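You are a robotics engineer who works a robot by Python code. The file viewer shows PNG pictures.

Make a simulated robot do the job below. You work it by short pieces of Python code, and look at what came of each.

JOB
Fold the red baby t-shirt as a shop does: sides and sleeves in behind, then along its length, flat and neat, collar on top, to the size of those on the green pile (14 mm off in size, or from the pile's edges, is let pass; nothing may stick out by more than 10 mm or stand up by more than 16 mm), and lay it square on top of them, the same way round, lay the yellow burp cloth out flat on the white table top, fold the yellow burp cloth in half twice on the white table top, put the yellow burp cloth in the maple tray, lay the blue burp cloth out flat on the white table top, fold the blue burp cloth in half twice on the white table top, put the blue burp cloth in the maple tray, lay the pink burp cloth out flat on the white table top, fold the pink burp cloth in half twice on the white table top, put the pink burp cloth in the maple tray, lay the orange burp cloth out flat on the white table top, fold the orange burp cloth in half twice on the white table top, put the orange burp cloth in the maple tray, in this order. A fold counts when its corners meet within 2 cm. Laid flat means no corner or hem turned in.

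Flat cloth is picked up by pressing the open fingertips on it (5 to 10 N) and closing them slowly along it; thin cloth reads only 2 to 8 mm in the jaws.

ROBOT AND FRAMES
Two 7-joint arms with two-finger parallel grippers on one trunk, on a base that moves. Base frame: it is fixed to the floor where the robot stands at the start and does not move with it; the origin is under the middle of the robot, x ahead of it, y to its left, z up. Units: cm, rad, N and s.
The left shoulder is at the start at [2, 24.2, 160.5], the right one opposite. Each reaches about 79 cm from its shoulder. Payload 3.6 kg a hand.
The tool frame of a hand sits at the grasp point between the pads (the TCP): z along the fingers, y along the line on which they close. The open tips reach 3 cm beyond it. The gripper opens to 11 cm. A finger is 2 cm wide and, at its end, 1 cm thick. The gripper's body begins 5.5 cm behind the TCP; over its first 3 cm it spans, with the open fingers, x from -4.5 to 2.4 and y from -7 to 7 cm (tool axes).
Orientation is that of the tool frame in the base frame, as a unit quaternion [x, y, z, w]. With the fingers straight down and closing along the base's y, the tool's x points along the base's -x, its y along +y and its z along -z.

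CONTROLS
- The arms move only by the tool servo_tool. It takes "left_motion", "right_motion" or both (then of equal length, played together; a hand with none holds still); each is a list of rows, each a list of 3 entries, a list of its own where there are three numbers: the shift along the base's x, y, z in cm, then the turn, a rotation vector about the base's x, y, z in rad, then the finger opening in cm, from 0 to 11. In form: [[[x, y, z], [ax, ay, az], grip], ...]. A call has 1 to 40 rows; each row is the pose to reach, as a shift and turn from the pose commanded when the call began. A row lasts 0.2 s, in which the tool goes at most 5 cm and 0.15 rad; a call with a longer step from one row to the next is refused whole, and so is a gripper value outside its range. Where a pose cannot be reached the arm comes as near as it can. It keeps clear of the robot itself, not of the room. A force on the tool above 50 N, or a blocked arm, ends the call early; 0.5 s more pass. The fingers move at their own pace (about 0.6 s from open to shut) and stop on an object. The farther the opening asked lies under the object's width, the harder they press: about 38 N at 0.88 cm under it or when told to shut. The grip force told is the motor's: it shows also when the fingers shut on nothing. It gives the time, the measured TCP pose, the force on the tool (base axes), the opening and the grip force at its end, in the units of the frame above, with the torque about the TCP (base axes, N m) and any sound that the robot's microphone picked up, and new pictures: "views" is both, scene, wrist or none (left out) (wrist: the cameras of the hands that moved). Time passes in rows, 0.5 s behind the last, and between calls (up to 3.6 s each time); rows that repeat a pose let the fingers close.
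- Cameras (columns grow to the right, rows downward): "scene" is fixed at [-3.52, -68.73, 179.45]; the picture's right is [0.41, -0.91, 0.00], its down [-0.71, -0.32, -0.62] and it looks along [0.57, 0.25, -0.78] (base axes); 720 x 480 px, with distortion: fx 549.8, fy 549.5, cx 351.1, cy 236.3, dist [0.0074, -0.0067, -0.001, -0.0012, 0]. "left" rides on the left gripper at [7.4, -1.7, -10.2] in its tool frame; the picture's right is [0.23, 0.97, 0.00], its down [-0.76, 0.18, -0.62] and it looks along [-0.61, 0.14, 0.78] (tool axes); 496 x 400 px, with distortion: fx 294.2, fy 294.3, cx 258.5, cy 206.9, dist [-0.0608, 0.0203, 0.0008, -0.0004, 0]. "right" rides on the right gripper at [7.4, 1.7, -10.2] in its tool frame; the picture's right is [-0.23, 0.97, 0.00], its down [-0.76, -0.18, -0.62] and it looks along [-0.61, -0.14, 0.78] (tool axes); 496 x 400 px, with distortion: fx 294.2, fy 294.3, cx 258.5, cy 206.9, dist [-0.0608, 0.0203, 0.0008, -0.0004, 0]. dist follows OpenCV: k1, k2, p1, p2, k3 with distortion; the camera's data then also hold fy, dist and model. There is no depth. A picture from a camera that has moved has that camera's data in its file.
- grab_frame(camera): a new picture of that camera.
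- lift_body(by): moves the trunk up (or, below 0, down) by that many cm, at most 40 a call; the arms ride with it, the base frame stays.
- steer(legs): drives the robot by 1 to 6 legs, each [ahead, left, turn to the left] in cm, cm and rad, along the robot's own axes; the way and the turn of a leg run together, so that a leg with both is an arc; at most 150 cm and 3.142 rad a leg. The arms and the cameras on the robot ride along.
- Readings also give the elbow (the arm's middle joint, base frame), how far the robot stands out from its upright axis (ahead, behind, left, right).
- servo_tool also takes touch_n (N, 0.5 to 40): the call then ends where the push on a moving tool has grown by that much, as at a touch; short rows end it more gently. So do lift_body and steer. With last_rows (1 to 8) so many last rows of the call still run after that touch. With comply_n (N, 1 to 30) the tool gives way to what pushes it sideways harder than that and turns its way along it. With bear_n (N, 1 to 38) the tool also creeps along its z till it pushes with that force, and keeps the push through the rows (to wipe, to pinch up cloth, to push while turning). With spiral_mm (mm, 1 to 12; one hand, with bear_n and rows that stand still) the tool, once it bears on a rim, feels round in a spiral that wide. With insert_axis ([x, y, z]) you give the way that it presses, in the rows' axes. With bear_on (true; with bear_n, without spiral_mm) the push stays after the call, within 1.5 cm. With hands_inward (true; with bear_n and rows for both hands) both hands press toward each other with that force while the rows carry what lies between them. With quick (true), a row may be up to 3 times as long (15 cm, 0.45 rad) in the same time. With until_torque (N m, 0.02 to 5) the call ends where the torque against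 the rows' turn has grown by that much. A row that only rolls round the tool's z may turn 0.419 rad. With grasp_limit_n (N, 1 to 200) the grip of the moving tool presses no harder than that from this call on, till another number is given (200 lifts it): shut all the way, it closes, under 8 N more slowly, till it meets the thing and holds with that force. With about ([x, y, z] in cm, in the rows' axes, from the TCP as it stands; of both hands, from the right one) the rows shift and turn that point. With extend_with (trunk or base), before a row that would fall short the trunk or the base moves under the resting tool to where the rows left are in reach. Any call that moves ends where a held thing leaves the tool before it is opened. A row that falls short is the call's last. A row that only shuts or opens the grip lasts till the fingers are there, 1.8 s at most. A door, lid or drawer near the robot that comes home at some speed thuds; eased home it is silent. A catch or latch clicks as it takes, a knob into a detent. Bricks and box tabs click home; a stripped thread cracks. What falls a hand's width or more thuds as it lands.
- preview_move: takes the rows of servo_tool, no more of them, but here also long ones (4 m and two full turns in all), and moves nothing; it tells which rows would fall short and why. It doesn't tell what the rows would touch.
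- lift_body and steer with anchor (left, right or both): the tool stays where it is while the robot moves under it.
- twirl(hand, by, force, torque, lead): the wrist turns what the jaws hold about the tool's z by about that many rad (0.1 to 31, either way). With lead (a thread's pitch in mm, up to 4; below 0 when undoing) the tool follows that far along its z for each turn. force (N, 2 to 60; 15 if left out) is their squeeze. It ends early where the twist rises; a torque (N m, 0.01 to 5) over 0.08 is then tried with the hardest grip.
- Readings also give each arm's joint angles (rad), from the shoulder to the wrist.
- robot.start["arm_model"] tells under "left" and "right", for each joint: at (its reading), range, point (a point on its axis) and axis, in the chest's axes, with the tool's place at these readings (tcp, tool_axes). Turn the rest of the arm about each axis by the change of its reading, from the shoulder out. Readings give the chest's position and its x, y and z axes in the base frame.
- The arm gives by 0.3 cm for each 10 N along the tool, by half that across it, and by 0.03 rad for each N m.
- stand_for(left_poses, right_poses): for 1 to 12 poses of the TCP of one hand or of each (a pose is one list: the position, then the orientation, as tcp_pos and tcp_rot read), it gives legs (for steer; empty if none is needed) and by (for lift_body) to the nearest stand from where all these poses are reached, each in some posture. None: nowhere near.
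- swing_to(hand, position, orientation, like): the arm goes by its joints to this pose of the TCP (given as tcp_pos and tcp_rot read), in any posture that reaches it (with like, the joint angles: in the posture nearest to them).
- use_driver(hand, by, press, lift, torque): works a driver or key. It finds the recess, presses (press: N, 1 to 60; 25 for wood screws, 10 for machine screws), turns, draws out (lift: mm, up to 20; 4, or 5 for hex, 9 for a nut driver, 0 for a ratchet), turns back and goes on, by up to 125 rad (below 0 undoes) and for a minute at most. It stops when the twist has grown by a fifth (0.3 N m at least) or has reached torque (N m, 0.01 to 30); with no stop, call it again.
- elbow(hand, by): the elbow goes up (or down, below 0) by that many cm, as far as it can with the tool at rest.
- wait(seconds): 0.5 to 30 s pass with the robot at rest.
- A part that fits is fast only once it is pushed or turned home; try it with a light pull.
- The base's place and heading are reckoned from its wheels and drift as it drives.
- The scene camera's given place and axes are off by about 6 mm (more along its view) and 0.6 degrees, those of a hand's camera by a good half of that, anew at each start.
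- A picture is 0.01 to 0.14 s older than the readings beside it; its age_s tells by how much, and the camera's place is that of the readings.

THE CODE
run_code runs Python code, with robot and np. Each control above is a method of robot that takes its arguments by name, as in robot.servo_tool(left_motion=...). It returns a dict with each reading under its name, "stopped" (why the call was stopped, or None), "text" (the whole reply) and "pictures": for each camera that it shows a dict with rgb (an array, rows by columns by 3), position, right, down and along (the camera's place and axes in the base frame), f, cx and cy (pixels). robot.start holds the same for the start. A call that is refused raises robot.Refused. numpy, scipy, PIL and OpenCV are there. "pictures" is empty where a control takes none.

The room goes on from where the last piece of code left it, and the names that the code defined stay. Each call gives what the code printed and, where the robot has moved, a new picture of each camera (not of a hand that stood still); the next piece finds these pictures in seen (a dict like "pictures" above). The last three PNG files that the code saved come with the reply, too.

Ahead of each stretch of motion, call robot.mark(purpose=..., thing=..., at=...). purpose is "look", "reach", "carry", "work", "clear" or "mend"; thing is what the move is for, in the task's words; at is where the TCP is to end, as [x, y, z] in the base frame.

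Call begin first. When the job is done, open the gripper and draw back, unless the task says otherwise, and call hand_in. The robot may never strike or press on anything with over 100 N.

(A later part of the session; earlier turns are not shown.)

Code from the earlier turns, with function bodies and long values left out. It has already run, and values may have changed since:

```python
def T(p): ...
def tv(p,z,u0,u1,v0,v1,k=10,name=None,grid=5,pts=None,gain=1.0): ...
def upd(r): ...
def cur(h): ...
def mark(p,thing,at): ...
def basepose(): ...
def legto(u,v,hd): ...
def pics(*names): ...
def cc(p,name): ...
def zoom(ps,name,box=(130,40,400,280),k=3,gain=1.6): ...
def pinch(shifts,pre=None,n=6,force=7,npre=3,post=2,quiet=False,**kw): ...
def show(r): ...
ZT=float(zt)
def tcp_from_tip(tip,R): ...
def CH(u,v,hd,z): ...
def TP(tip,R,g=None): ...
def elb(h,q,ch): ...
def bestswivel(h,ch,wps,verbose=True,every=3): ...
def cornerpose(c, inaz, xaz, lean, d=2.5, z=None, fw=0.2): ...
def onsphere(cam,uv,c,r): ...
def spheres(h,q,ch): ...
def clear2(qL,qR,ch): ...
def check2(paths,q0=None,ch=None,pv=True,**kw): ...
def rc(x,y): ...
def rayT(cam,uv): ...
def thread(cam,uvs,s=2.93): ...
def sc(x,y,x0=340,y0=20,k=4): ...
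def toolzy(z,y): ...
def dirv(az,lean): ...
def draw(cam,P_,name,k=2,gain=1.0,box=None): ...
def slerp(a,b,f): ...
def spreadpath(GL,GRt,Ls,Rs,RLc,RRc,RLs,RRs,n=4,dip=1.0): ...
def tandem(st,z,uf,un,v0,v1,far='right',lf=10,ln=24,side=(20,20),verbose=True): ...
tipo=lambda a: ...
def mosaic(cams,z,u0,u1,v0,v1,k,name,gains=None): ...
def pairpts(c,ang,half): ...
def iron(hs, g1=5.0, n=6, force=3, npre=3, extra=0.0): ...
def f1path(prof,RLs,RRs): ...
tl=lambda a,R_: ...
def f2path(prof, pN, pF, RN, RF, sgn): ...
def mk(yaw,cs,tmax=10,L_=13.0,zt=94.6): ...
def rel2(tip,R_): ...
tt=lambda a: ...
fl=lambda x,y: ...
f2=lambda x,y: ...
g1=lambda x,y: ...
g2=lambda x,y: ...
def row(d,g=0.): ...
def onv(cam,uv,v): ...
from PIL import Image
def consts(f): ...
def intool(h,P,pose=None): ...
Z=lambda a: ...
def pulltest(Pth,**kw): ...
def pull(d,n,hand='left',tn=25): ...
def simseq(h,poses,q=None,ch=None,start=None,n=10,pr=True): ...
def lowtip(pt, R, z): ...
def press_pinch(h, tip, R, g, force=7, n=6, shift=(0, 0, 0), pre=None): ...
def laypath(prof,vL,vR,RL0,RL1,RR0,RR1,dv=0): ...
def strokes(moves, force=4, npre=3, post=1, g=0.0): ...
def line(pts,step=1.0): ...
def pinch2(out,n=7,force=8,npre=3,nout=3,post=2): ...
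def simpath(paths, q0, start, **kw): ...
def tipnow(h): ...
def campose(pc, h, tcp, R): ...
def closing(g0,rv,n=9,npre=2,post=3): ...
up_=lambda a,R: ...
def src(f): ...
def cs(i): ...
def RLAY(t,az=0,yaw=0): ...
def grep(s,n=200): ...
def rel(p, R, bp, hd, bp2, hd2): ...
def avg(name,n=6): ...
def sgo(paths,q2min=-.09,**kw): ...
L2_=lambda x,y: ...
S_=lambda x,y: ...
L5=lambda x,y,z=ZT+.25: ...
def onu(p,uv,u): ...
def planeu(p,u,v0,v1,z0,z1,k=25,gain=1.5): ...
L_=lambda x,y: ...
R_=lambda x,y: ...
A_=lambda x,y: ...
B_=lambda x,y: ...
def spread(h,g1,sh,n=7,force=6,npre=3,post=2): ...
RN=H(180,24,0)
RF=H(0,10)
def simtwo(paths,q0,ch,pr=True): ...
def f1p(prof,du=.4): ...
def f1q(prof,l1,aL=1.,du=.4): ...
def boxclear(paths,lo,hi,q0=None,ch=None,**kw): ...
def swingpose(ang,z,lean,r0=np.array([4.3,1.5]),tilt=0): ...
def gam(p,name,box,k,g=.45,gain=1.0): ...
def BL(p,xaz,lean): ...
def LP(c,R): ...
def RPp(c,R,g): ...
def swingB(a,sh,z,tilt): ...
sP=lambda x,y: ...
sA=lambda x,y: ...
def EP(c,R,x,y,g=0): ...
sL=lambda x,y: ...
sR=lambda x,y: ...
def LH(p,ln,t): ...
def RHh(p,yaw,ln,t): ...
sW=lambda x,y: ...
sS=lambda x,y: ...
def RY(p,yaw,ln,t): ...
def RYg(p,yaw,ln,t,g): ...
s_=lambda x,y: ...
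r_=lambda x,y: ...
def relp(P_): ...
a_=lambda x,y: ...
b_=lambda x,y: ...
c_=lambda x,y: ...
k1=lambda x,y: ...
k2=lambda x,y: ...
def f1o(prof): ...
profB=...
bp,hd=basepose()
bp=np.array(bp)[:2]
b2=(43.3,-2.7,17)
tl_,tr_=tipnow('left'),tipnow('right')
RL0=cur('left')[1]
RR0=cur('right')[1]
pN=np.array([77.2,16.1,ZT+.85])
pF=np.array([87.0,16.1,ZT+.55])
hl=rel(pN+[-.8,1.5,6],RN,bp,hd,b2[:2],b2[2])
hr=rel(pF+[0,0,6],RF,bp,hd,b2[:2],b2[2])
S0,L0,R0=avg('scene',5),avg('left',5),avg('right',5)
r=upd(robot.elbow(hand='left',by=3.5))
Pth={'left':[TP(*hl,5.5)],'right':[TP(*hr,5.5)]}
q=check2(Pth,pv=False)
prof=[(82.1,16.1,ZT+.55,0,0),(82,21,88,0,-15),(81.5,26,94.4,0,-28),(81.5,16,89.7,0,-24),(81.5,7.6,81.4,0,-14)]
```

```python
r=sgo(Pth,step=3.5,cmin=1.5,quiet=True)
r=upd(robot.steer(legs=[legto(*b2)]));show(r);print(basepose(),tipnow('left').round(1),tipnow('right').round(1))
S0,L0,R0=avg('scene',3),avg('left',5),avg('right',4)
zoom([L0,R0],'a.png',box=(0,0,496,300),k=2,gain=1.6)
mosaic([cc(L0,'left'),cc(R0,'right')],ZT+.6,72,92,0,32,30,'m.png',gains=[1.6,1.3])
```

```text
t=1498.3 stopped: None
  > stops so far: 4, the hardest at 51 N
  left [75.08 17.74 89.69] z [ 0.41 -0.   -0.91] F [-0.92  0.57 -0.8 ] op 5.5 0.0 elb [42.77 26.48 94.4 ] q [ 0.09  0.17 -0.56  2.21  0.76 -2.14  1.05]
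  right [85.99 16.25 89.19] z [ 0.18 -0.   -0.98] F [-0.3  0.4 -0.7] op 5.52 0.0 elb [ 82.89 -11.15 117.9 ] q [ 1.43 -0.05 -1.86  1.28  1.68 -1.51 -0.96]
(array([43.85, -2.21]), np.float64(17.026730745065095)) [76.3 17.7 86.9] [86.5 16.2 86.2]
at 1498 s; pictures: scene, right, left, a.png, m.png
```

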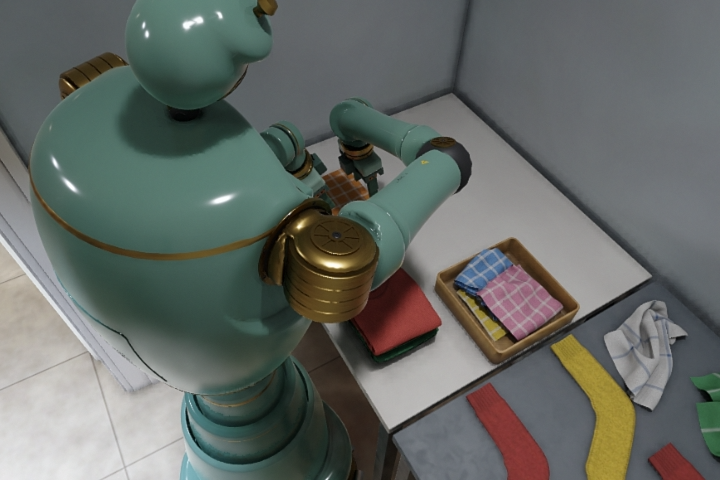

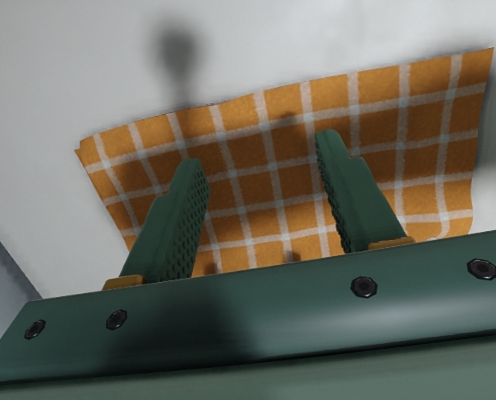

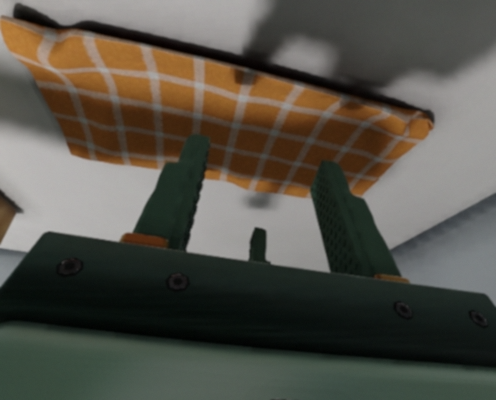

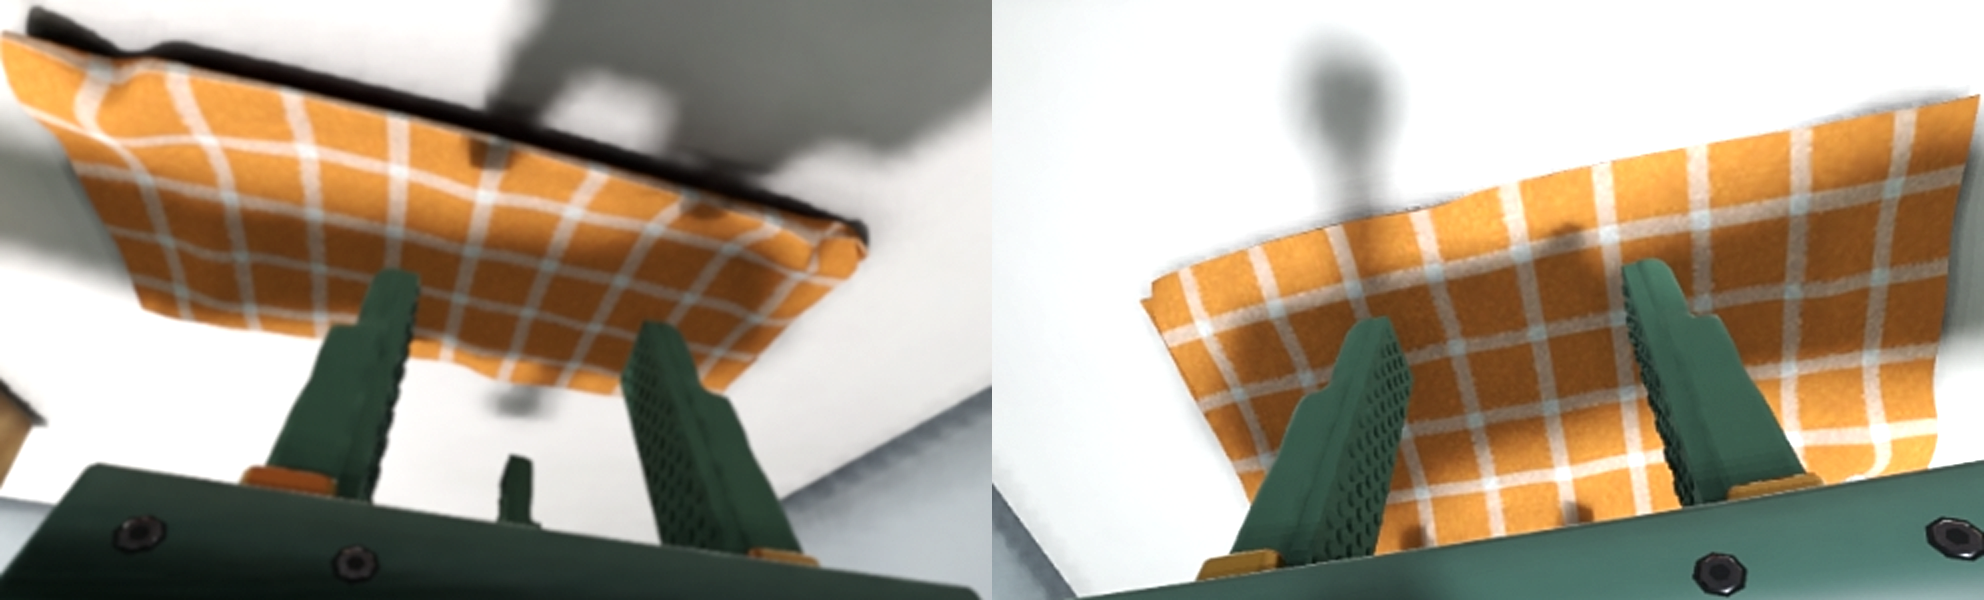

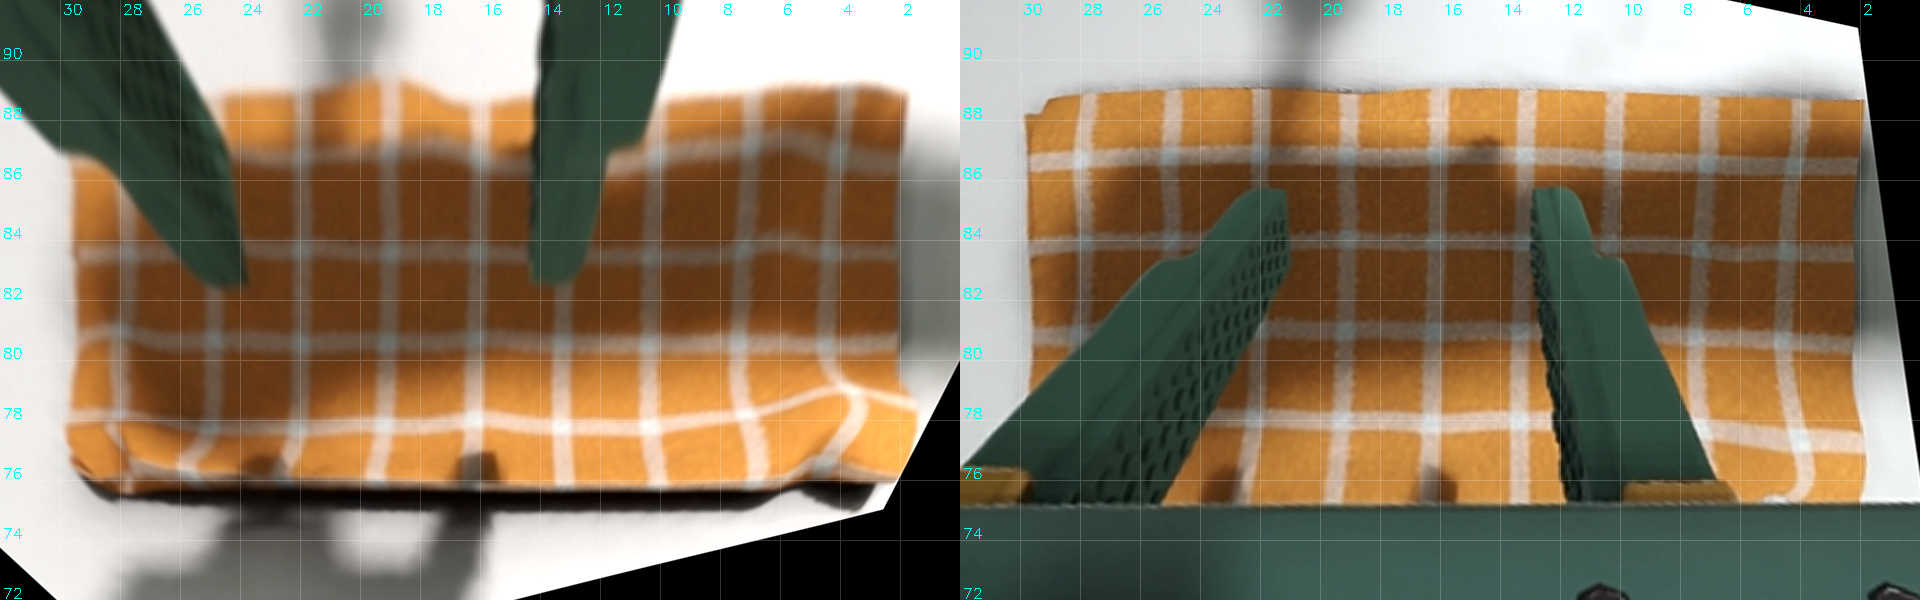

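```python
pN=np.array([77.2,16.2,ZT+.85]);pF=np.array([86.8,16.05,ZT+.55])
Pth={'left':[TP(pN+[-.2,0,1.8],RN,5.5),TP(pN,RN,5.5)],'right':[TP(pF+[0,0,1.8],RF,5.5),TP(pF,RF,5.5)]}
r=sgo(Pth,step=[2.5,1.3],cmin=1.5,quiet=True)
P0=pics('left','right');print(tipnow('left'),tipnow('right'))
zoom(P0,'a.png',box=(100,40,420,300),k=3,gain=1.6)
Image.fromarray(np.hstack([tv(cc(P0[0],'left'),ZT+.6,73,83,10,22,60,None,grid=1,gain=1.7),tv(cc(P0[1],'right'),ZT+.5,82,92,10,22,60,None,grid=1,gain=1.4)])).save('m.png')
```

```text
[76.97 16.2  80.79] [86.73 16.07 80.58]
at 1500 s; pictures: scene, right, left, a.png, m.png
```

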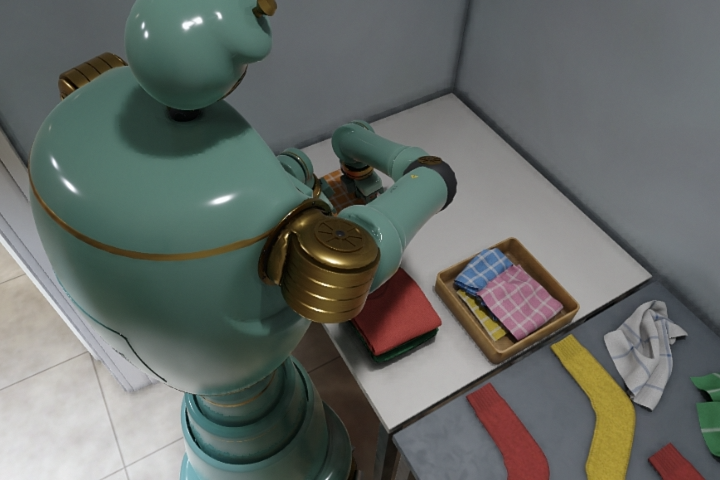

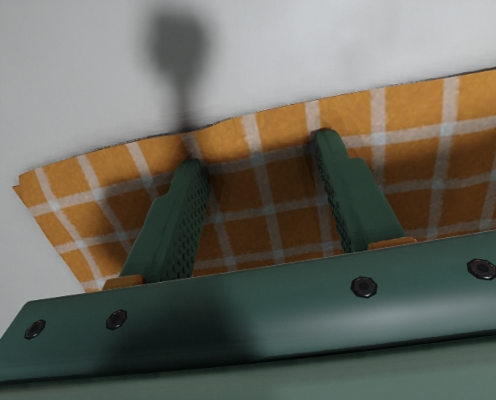

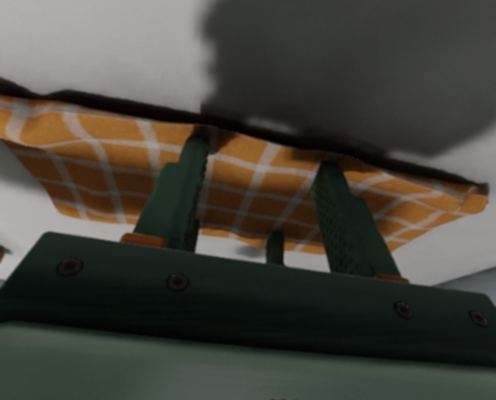

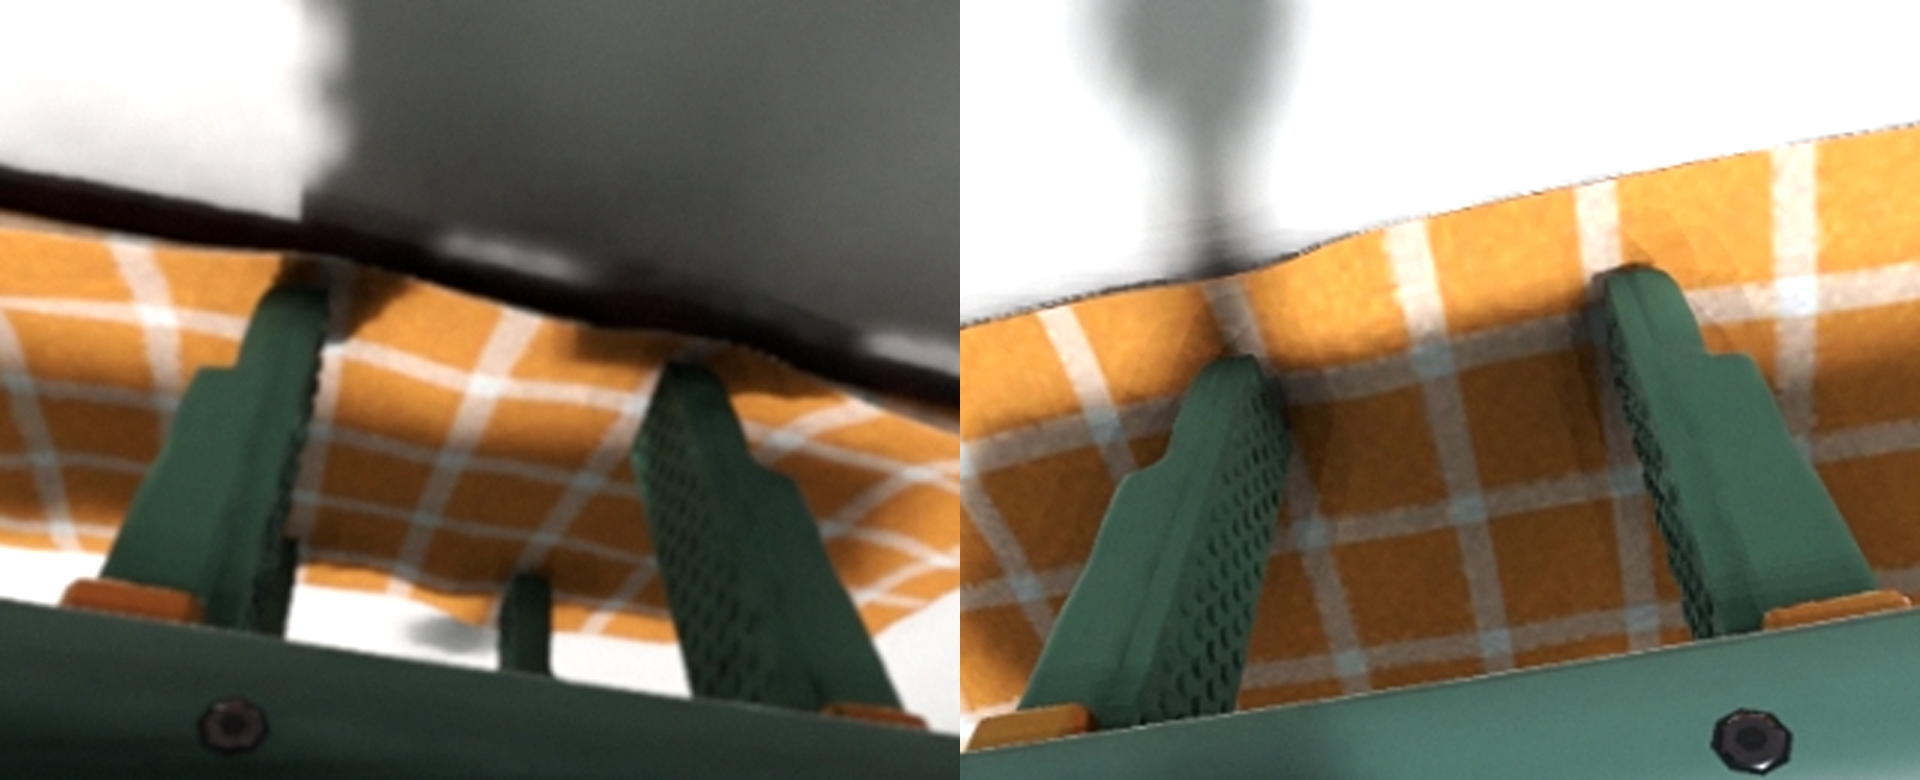

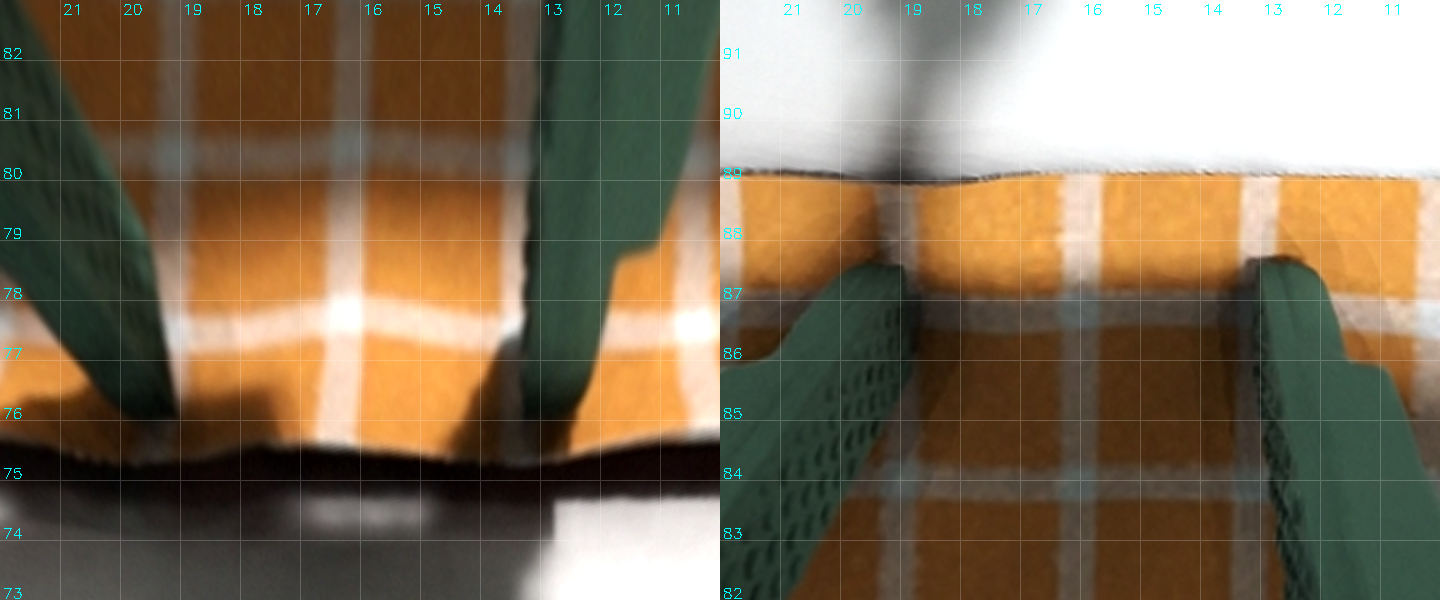

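```python
mark('work','orange burp cloth',cur('left')[0]+[0,10,13])
r=pinch({'left':[0,0,0],'right':[0,0,0]},n=11,force=10.5)
P=pics('left','right');zoom(P,'b.png',box=(100,40,420,300),k=3,gain=1.6);print(tipnow('left'),tipnow('right'))
```

```text
t=1503.4 stopped: None
  > stops so far: 4, the hardest at 51 N
  left [76.14 16.03 83.27] z [ 0.41  0.   -0.91] F [ 0.06  2.78 11.3 ] op 0.78 37.9 elb [42.3  27.56 94.5 ] q [ 0.11  0.22 -0.67  2.    0.56 -1.79  0.99]
  right [86.35 16.03 83.39] z [ 0.17 -0.   -0.99] F [-1.32 -2.59 10.7 ] op 0.95 37.2 elb [ 80.94 -10.27 113.44] q [ 1.29 -0.09 -1.88  1.1   1.56 -1.4  -1.07]
[77.38 16.04 80.54] [86.87 16.03 80.43]
at 1503 s; pictures: scene, right, left, b.png
```

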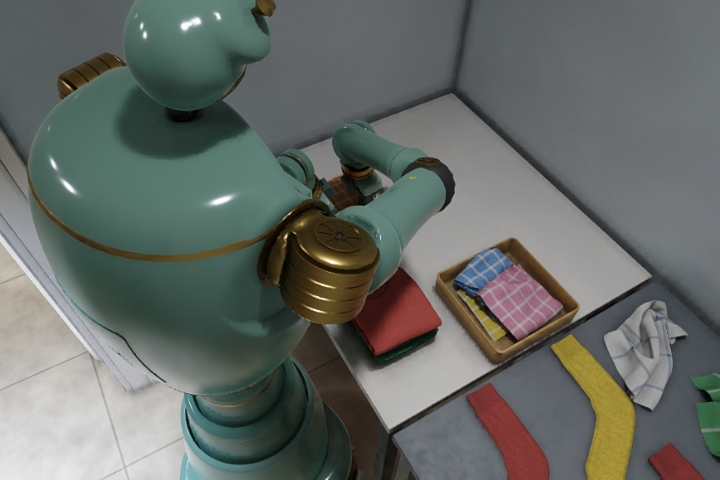

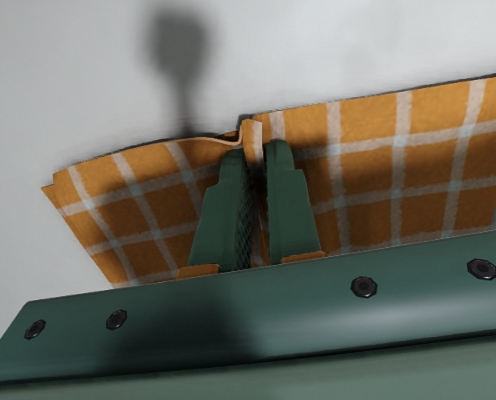

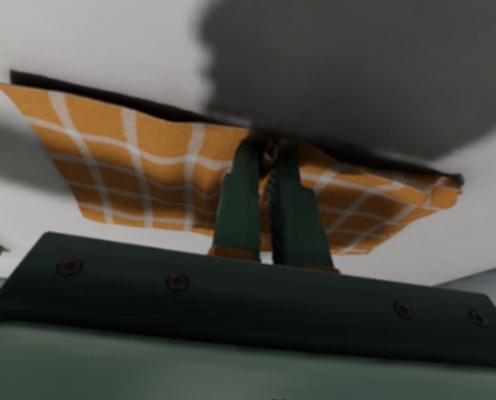

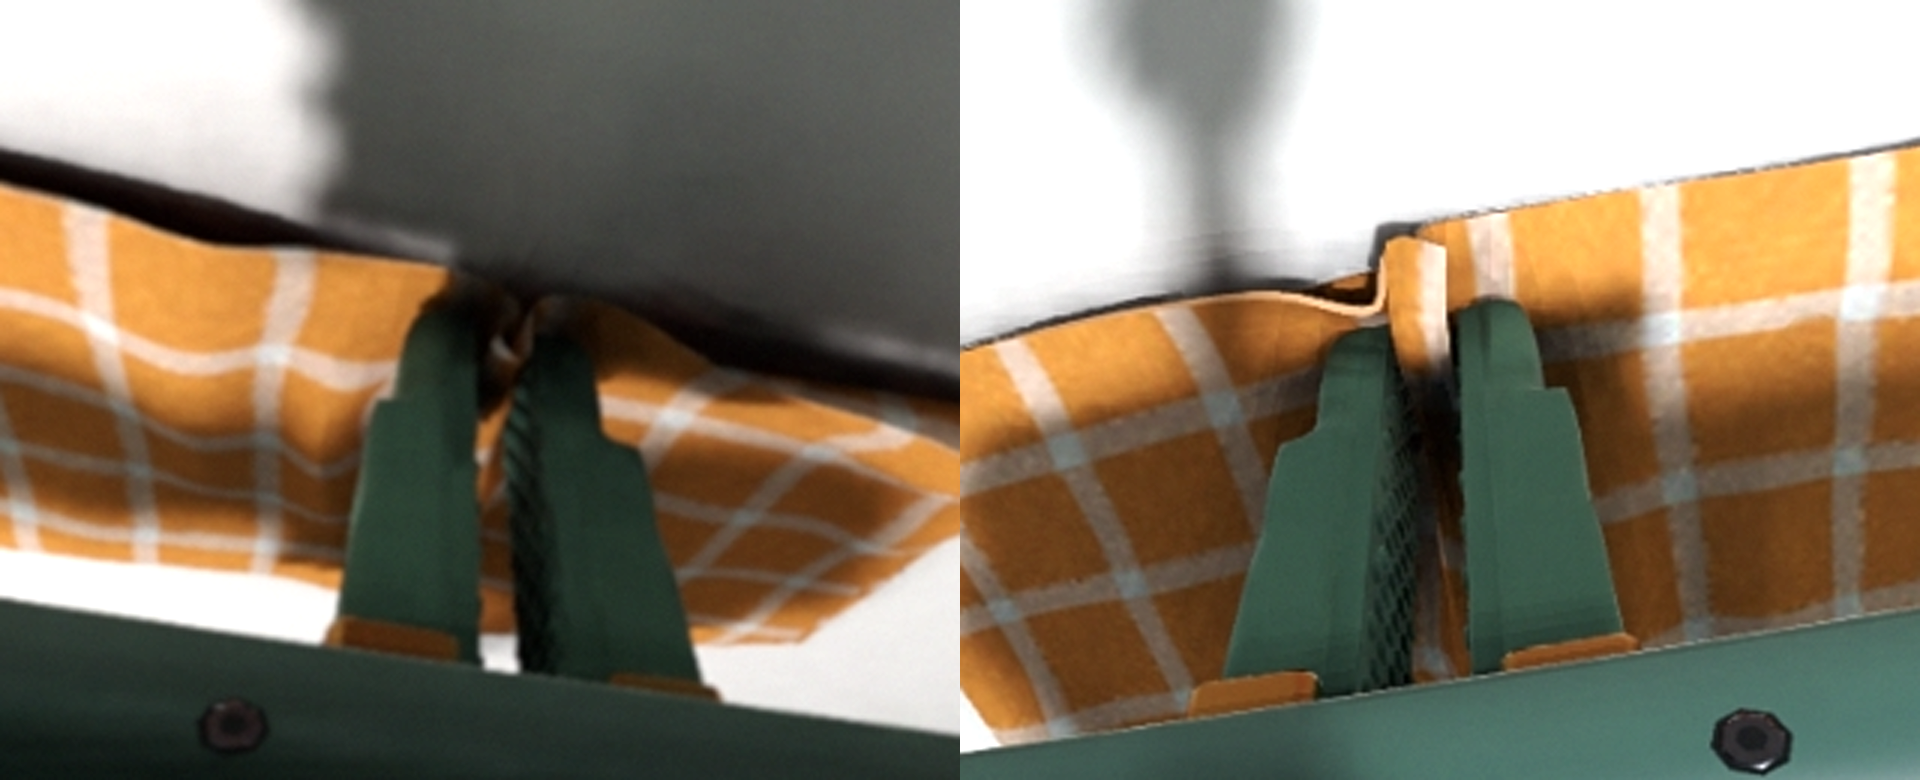

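```python
pF=tipnow('right')+[0,0,.05];pN=tipnow('left')+[0,0,.05];c0=(pN+pF)/2
Pth=f2path([(c0[0],c0[1],pF[2]+.35,0,0),(c0[0],c0[1]+.1,pF[2]+1.3,0,0),(c0[0]-.1,c0[1]+.5,83.8,0,-3)],pN,pF,RN,RF,1)
r=sgo(Pth,step=[.15,.5,1.2],cmin=1.5)
P=pics('left','right');zoom(P,'b.png',box=(40,40,460,300),k=2.3,gain=1.6);gam(P[1],'a.png',(150,80,360,220),5,g=.6)
```

```text
t=1505.8 stopped: None
  > stops so far: 4, the hardest at 51 N
  left [76.06 16.56 86.23] z [ 0.4   0.04 -0.92] F [ 0.3 -0.4  0.4] op 0.28 18.6 elb [43.02 26.49 94.63] q [ 0.11  0.17 -0.64  2.08  0.61 -1.99  1.01]
  right [86.27 16.19 86.06] z [ 0.18  0.05 -0.98] F [-0.46  0.28  1.1 ] op 0.91 36.1 elb [ 82.27 -11.62 114.99] q [ 1.35 -0.04 -1.85  1.23  1.56 -1.42 -1.01]
at 1506 s; pictures: scene, right, left, b.png, a.png
```

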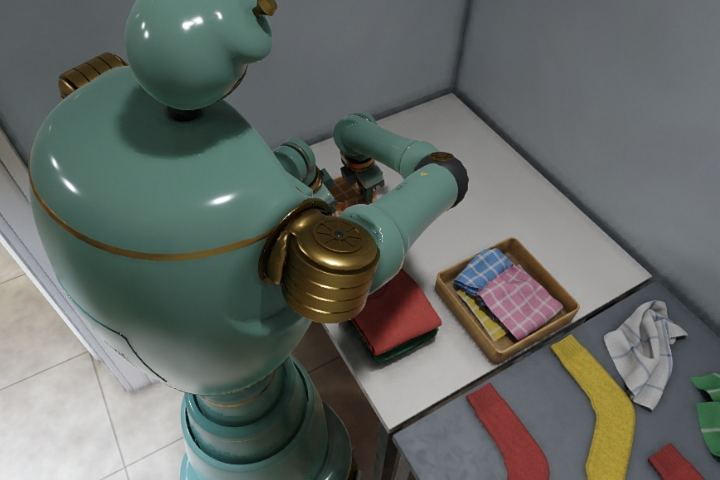

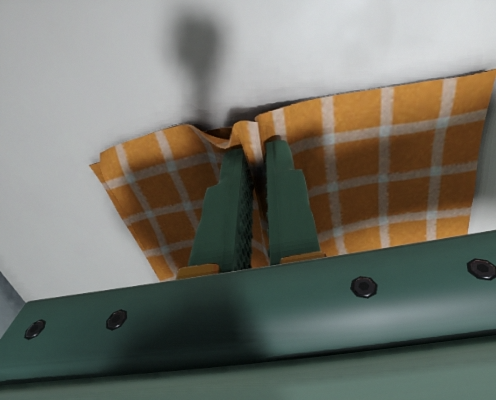

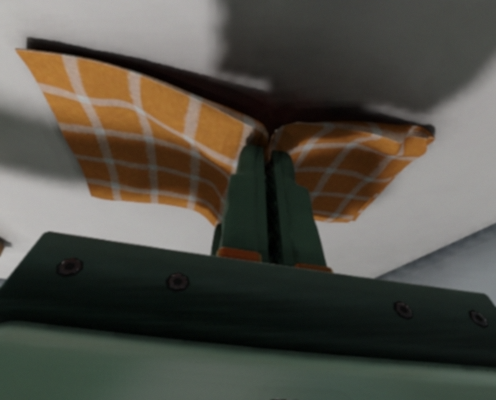

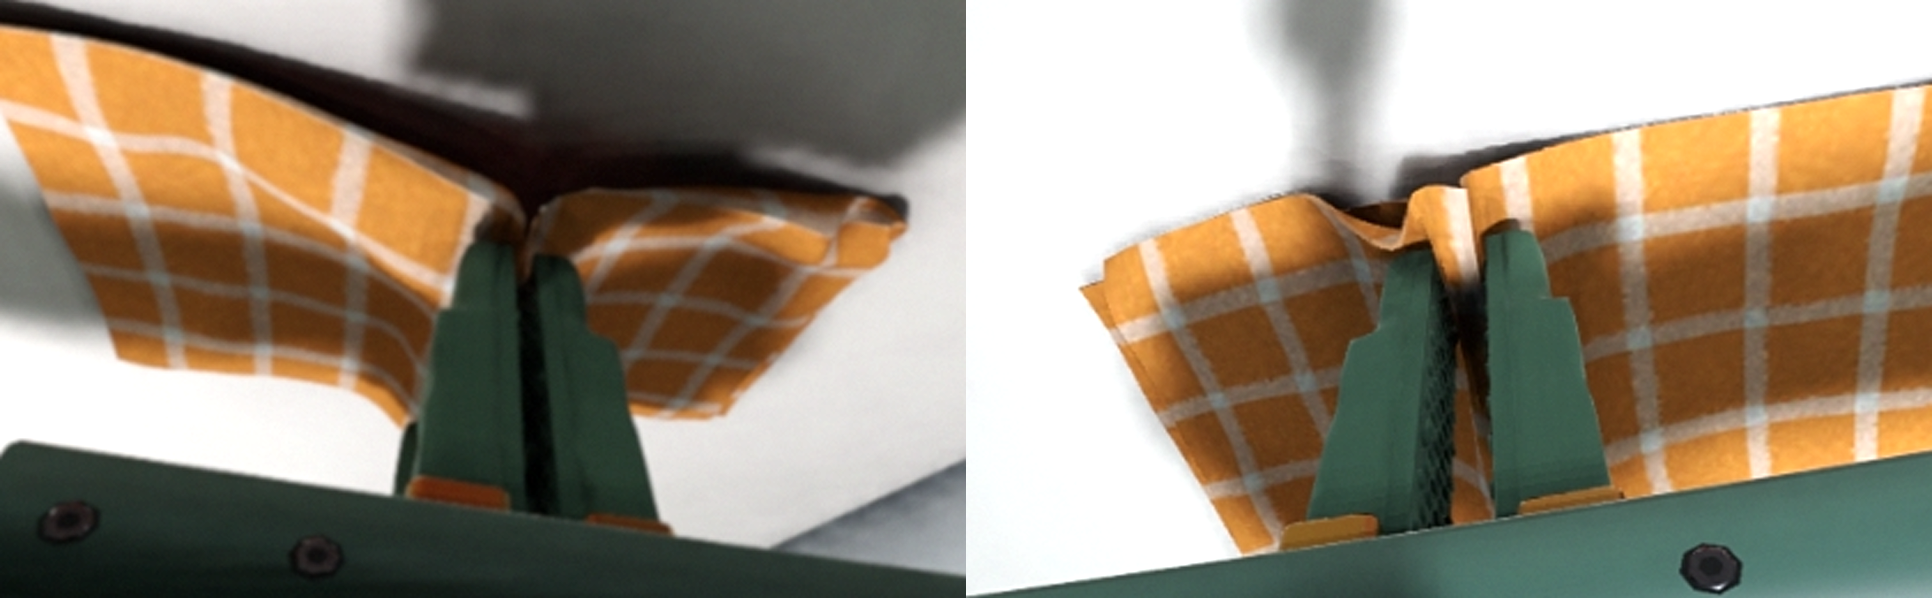

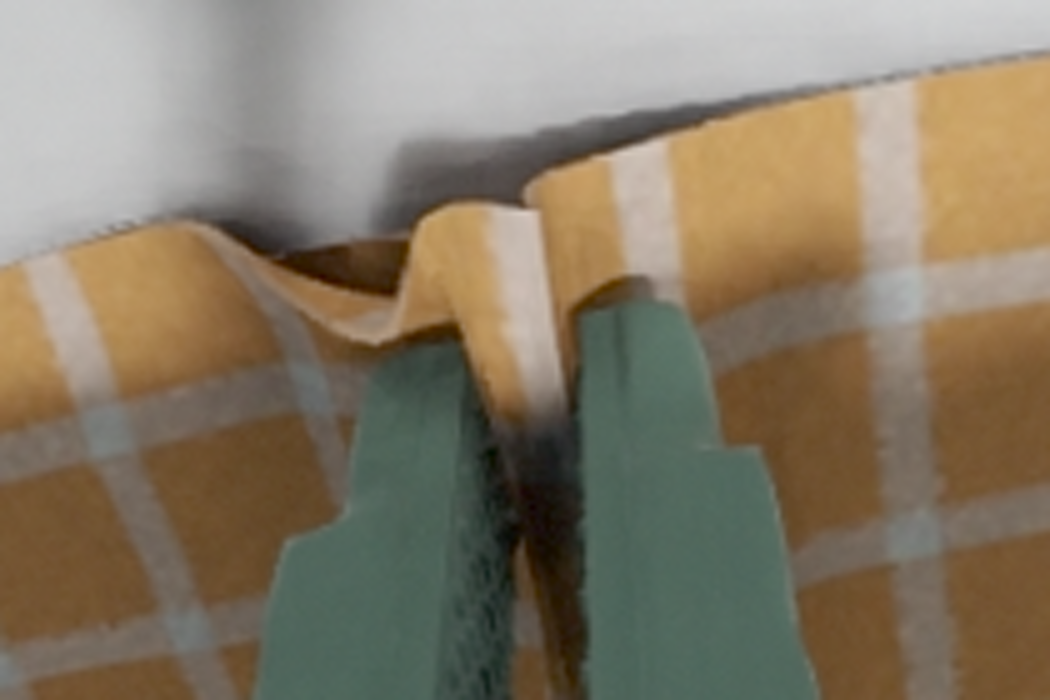

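```python
uc=c0[0]
Pth=f2path([(uc-.2,18.2,86.3,0,-7),(uc-.4,20,88.8,0,-12)],pN,pF,RN,RF,1)
r=sgo(Pth,step=1.6,cmin=1.5)
P=pics('left','right');zoom(P,'b.png',box=(40,20,460,300),k=2.3,gain=1.6);gam(P[1],'a.png',(120,60,400,240),4,g=.6)
```

```text
t=1507.5 stopped: None
  > stops so far: 4, the hardest at 51 N
  left [75.72 19.43 91.4 ] z [ 0.4   0.19 -0.89] F [ 1.72  0.03 -0.3 ] op 0.28 18.4 elb [43.97 24.42 94.54] q [ 0.13  0.1  -0.59  2.21  0.63 -2.31  1.03]
  right [86.2  19.7  91.71] z [ 0.17  0.2  -0.96] F [-1.46  0.29 -0.6 ] op 0.91 36.0 elb [ 83.35 -12.25 117.36] q [ 1.41 -0.01 -1.76  1.34  1.54 -1.36 -0.98]
at 1508 s; pictures: scene, right, left, b.png, a.png
```

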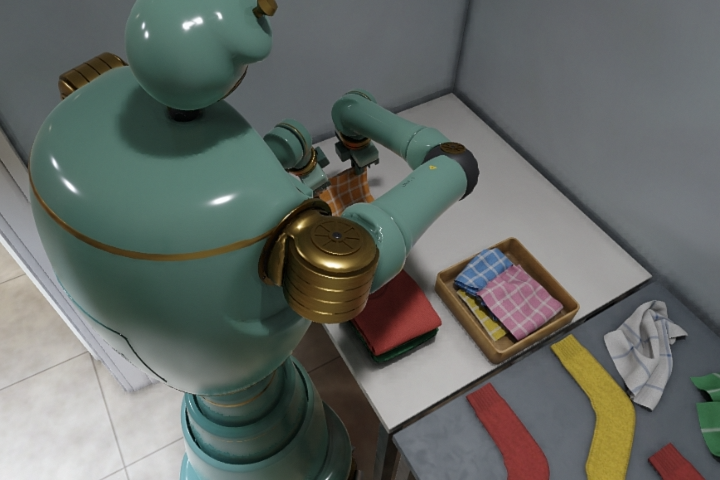

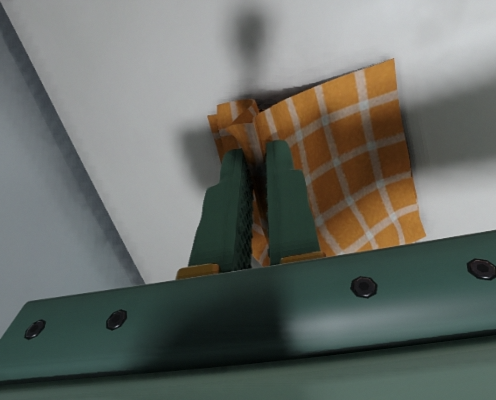

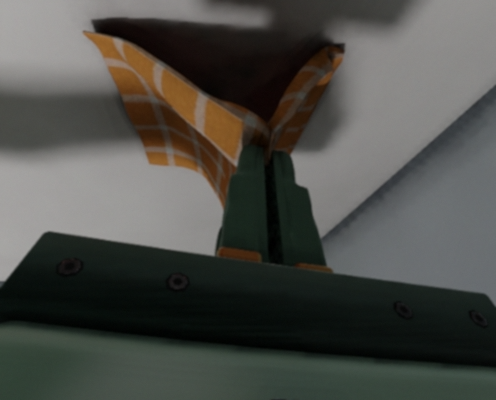

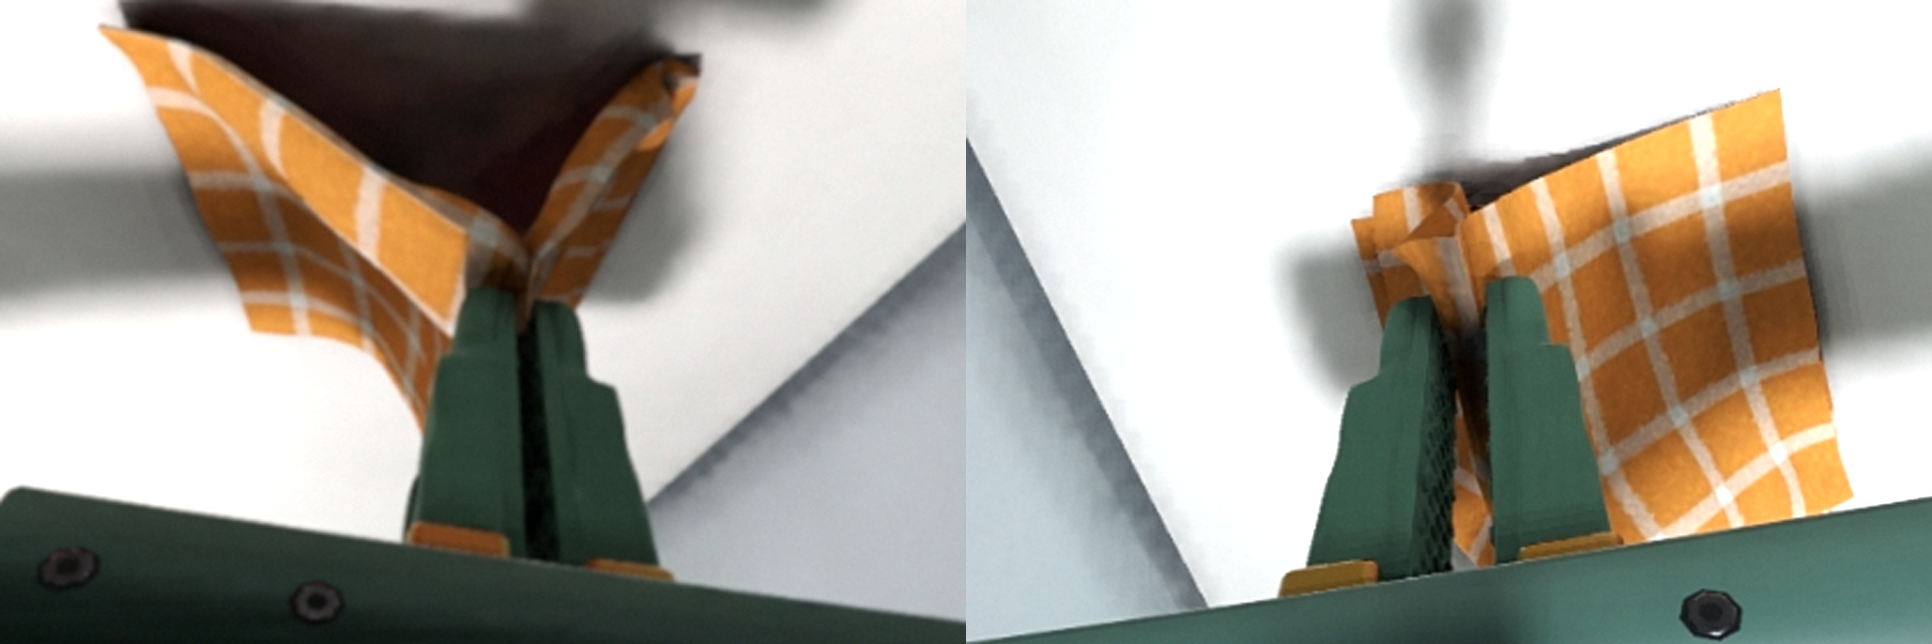

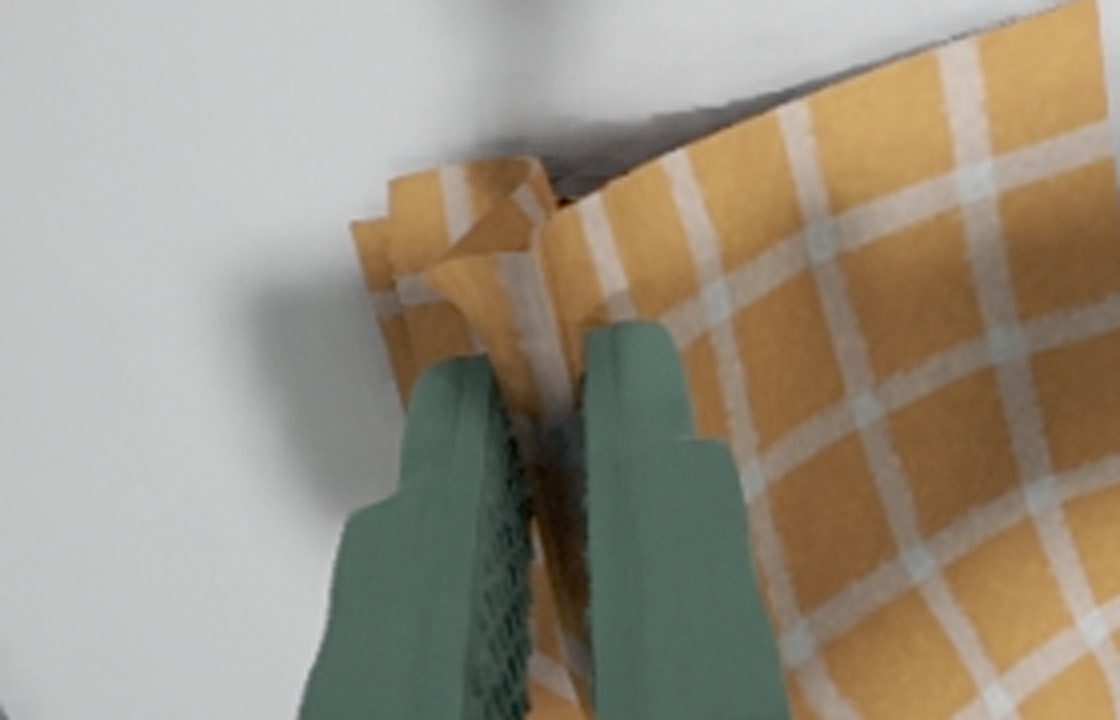

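```python
Pth=f2path([(uc-.6,22.6,91.7,0,-20),(uc-.8,24.8,94.4,0,-26)],pN,pF,RN,RF,1)
r=sgo(Pth,step=2.0,cmin=1.5)
r=robot.wait(seconds=.5)
S0,L0,R0=avg('scene',6),avg('left',5),avg('right',4)
zoom([S0],'a.png',box=(300,115,400,215),k=9,gain=2.0);zoom([R0],'b.png',box=(190,30,420,260),k=4.5,gain=1.6);zoom([L0],'c.png',box=(100,0,330,230),k=4.5,gain=2.2)
```

```text
t=1509.3 stopped: None
  > stops so far: 4, the hardest at 51 N
  left [75.3  23.35 97.09] z [ 0.41  0.4  -0.82] F [ 0.56 -0.58 -1.  ] op 0.28 18.8 elb [46.35 22.71 94.45] q [ 0.17  0.02 -0.56  2.3   0.56 -2.59  0.95]
  right [85.3  23.39 97.17] z [ 0.18  0.43 -0.88] F [-0.3  0.4 -0.9] op 0.31 38.3 elb [ 84.05 -13.72 118.1 ] q [ 1.44  0.04 -1.66  1.46  1.4  -1.23 -0.93]
at 1511 s; pictures: scene, right, left, a.png, b.png, c.png
```

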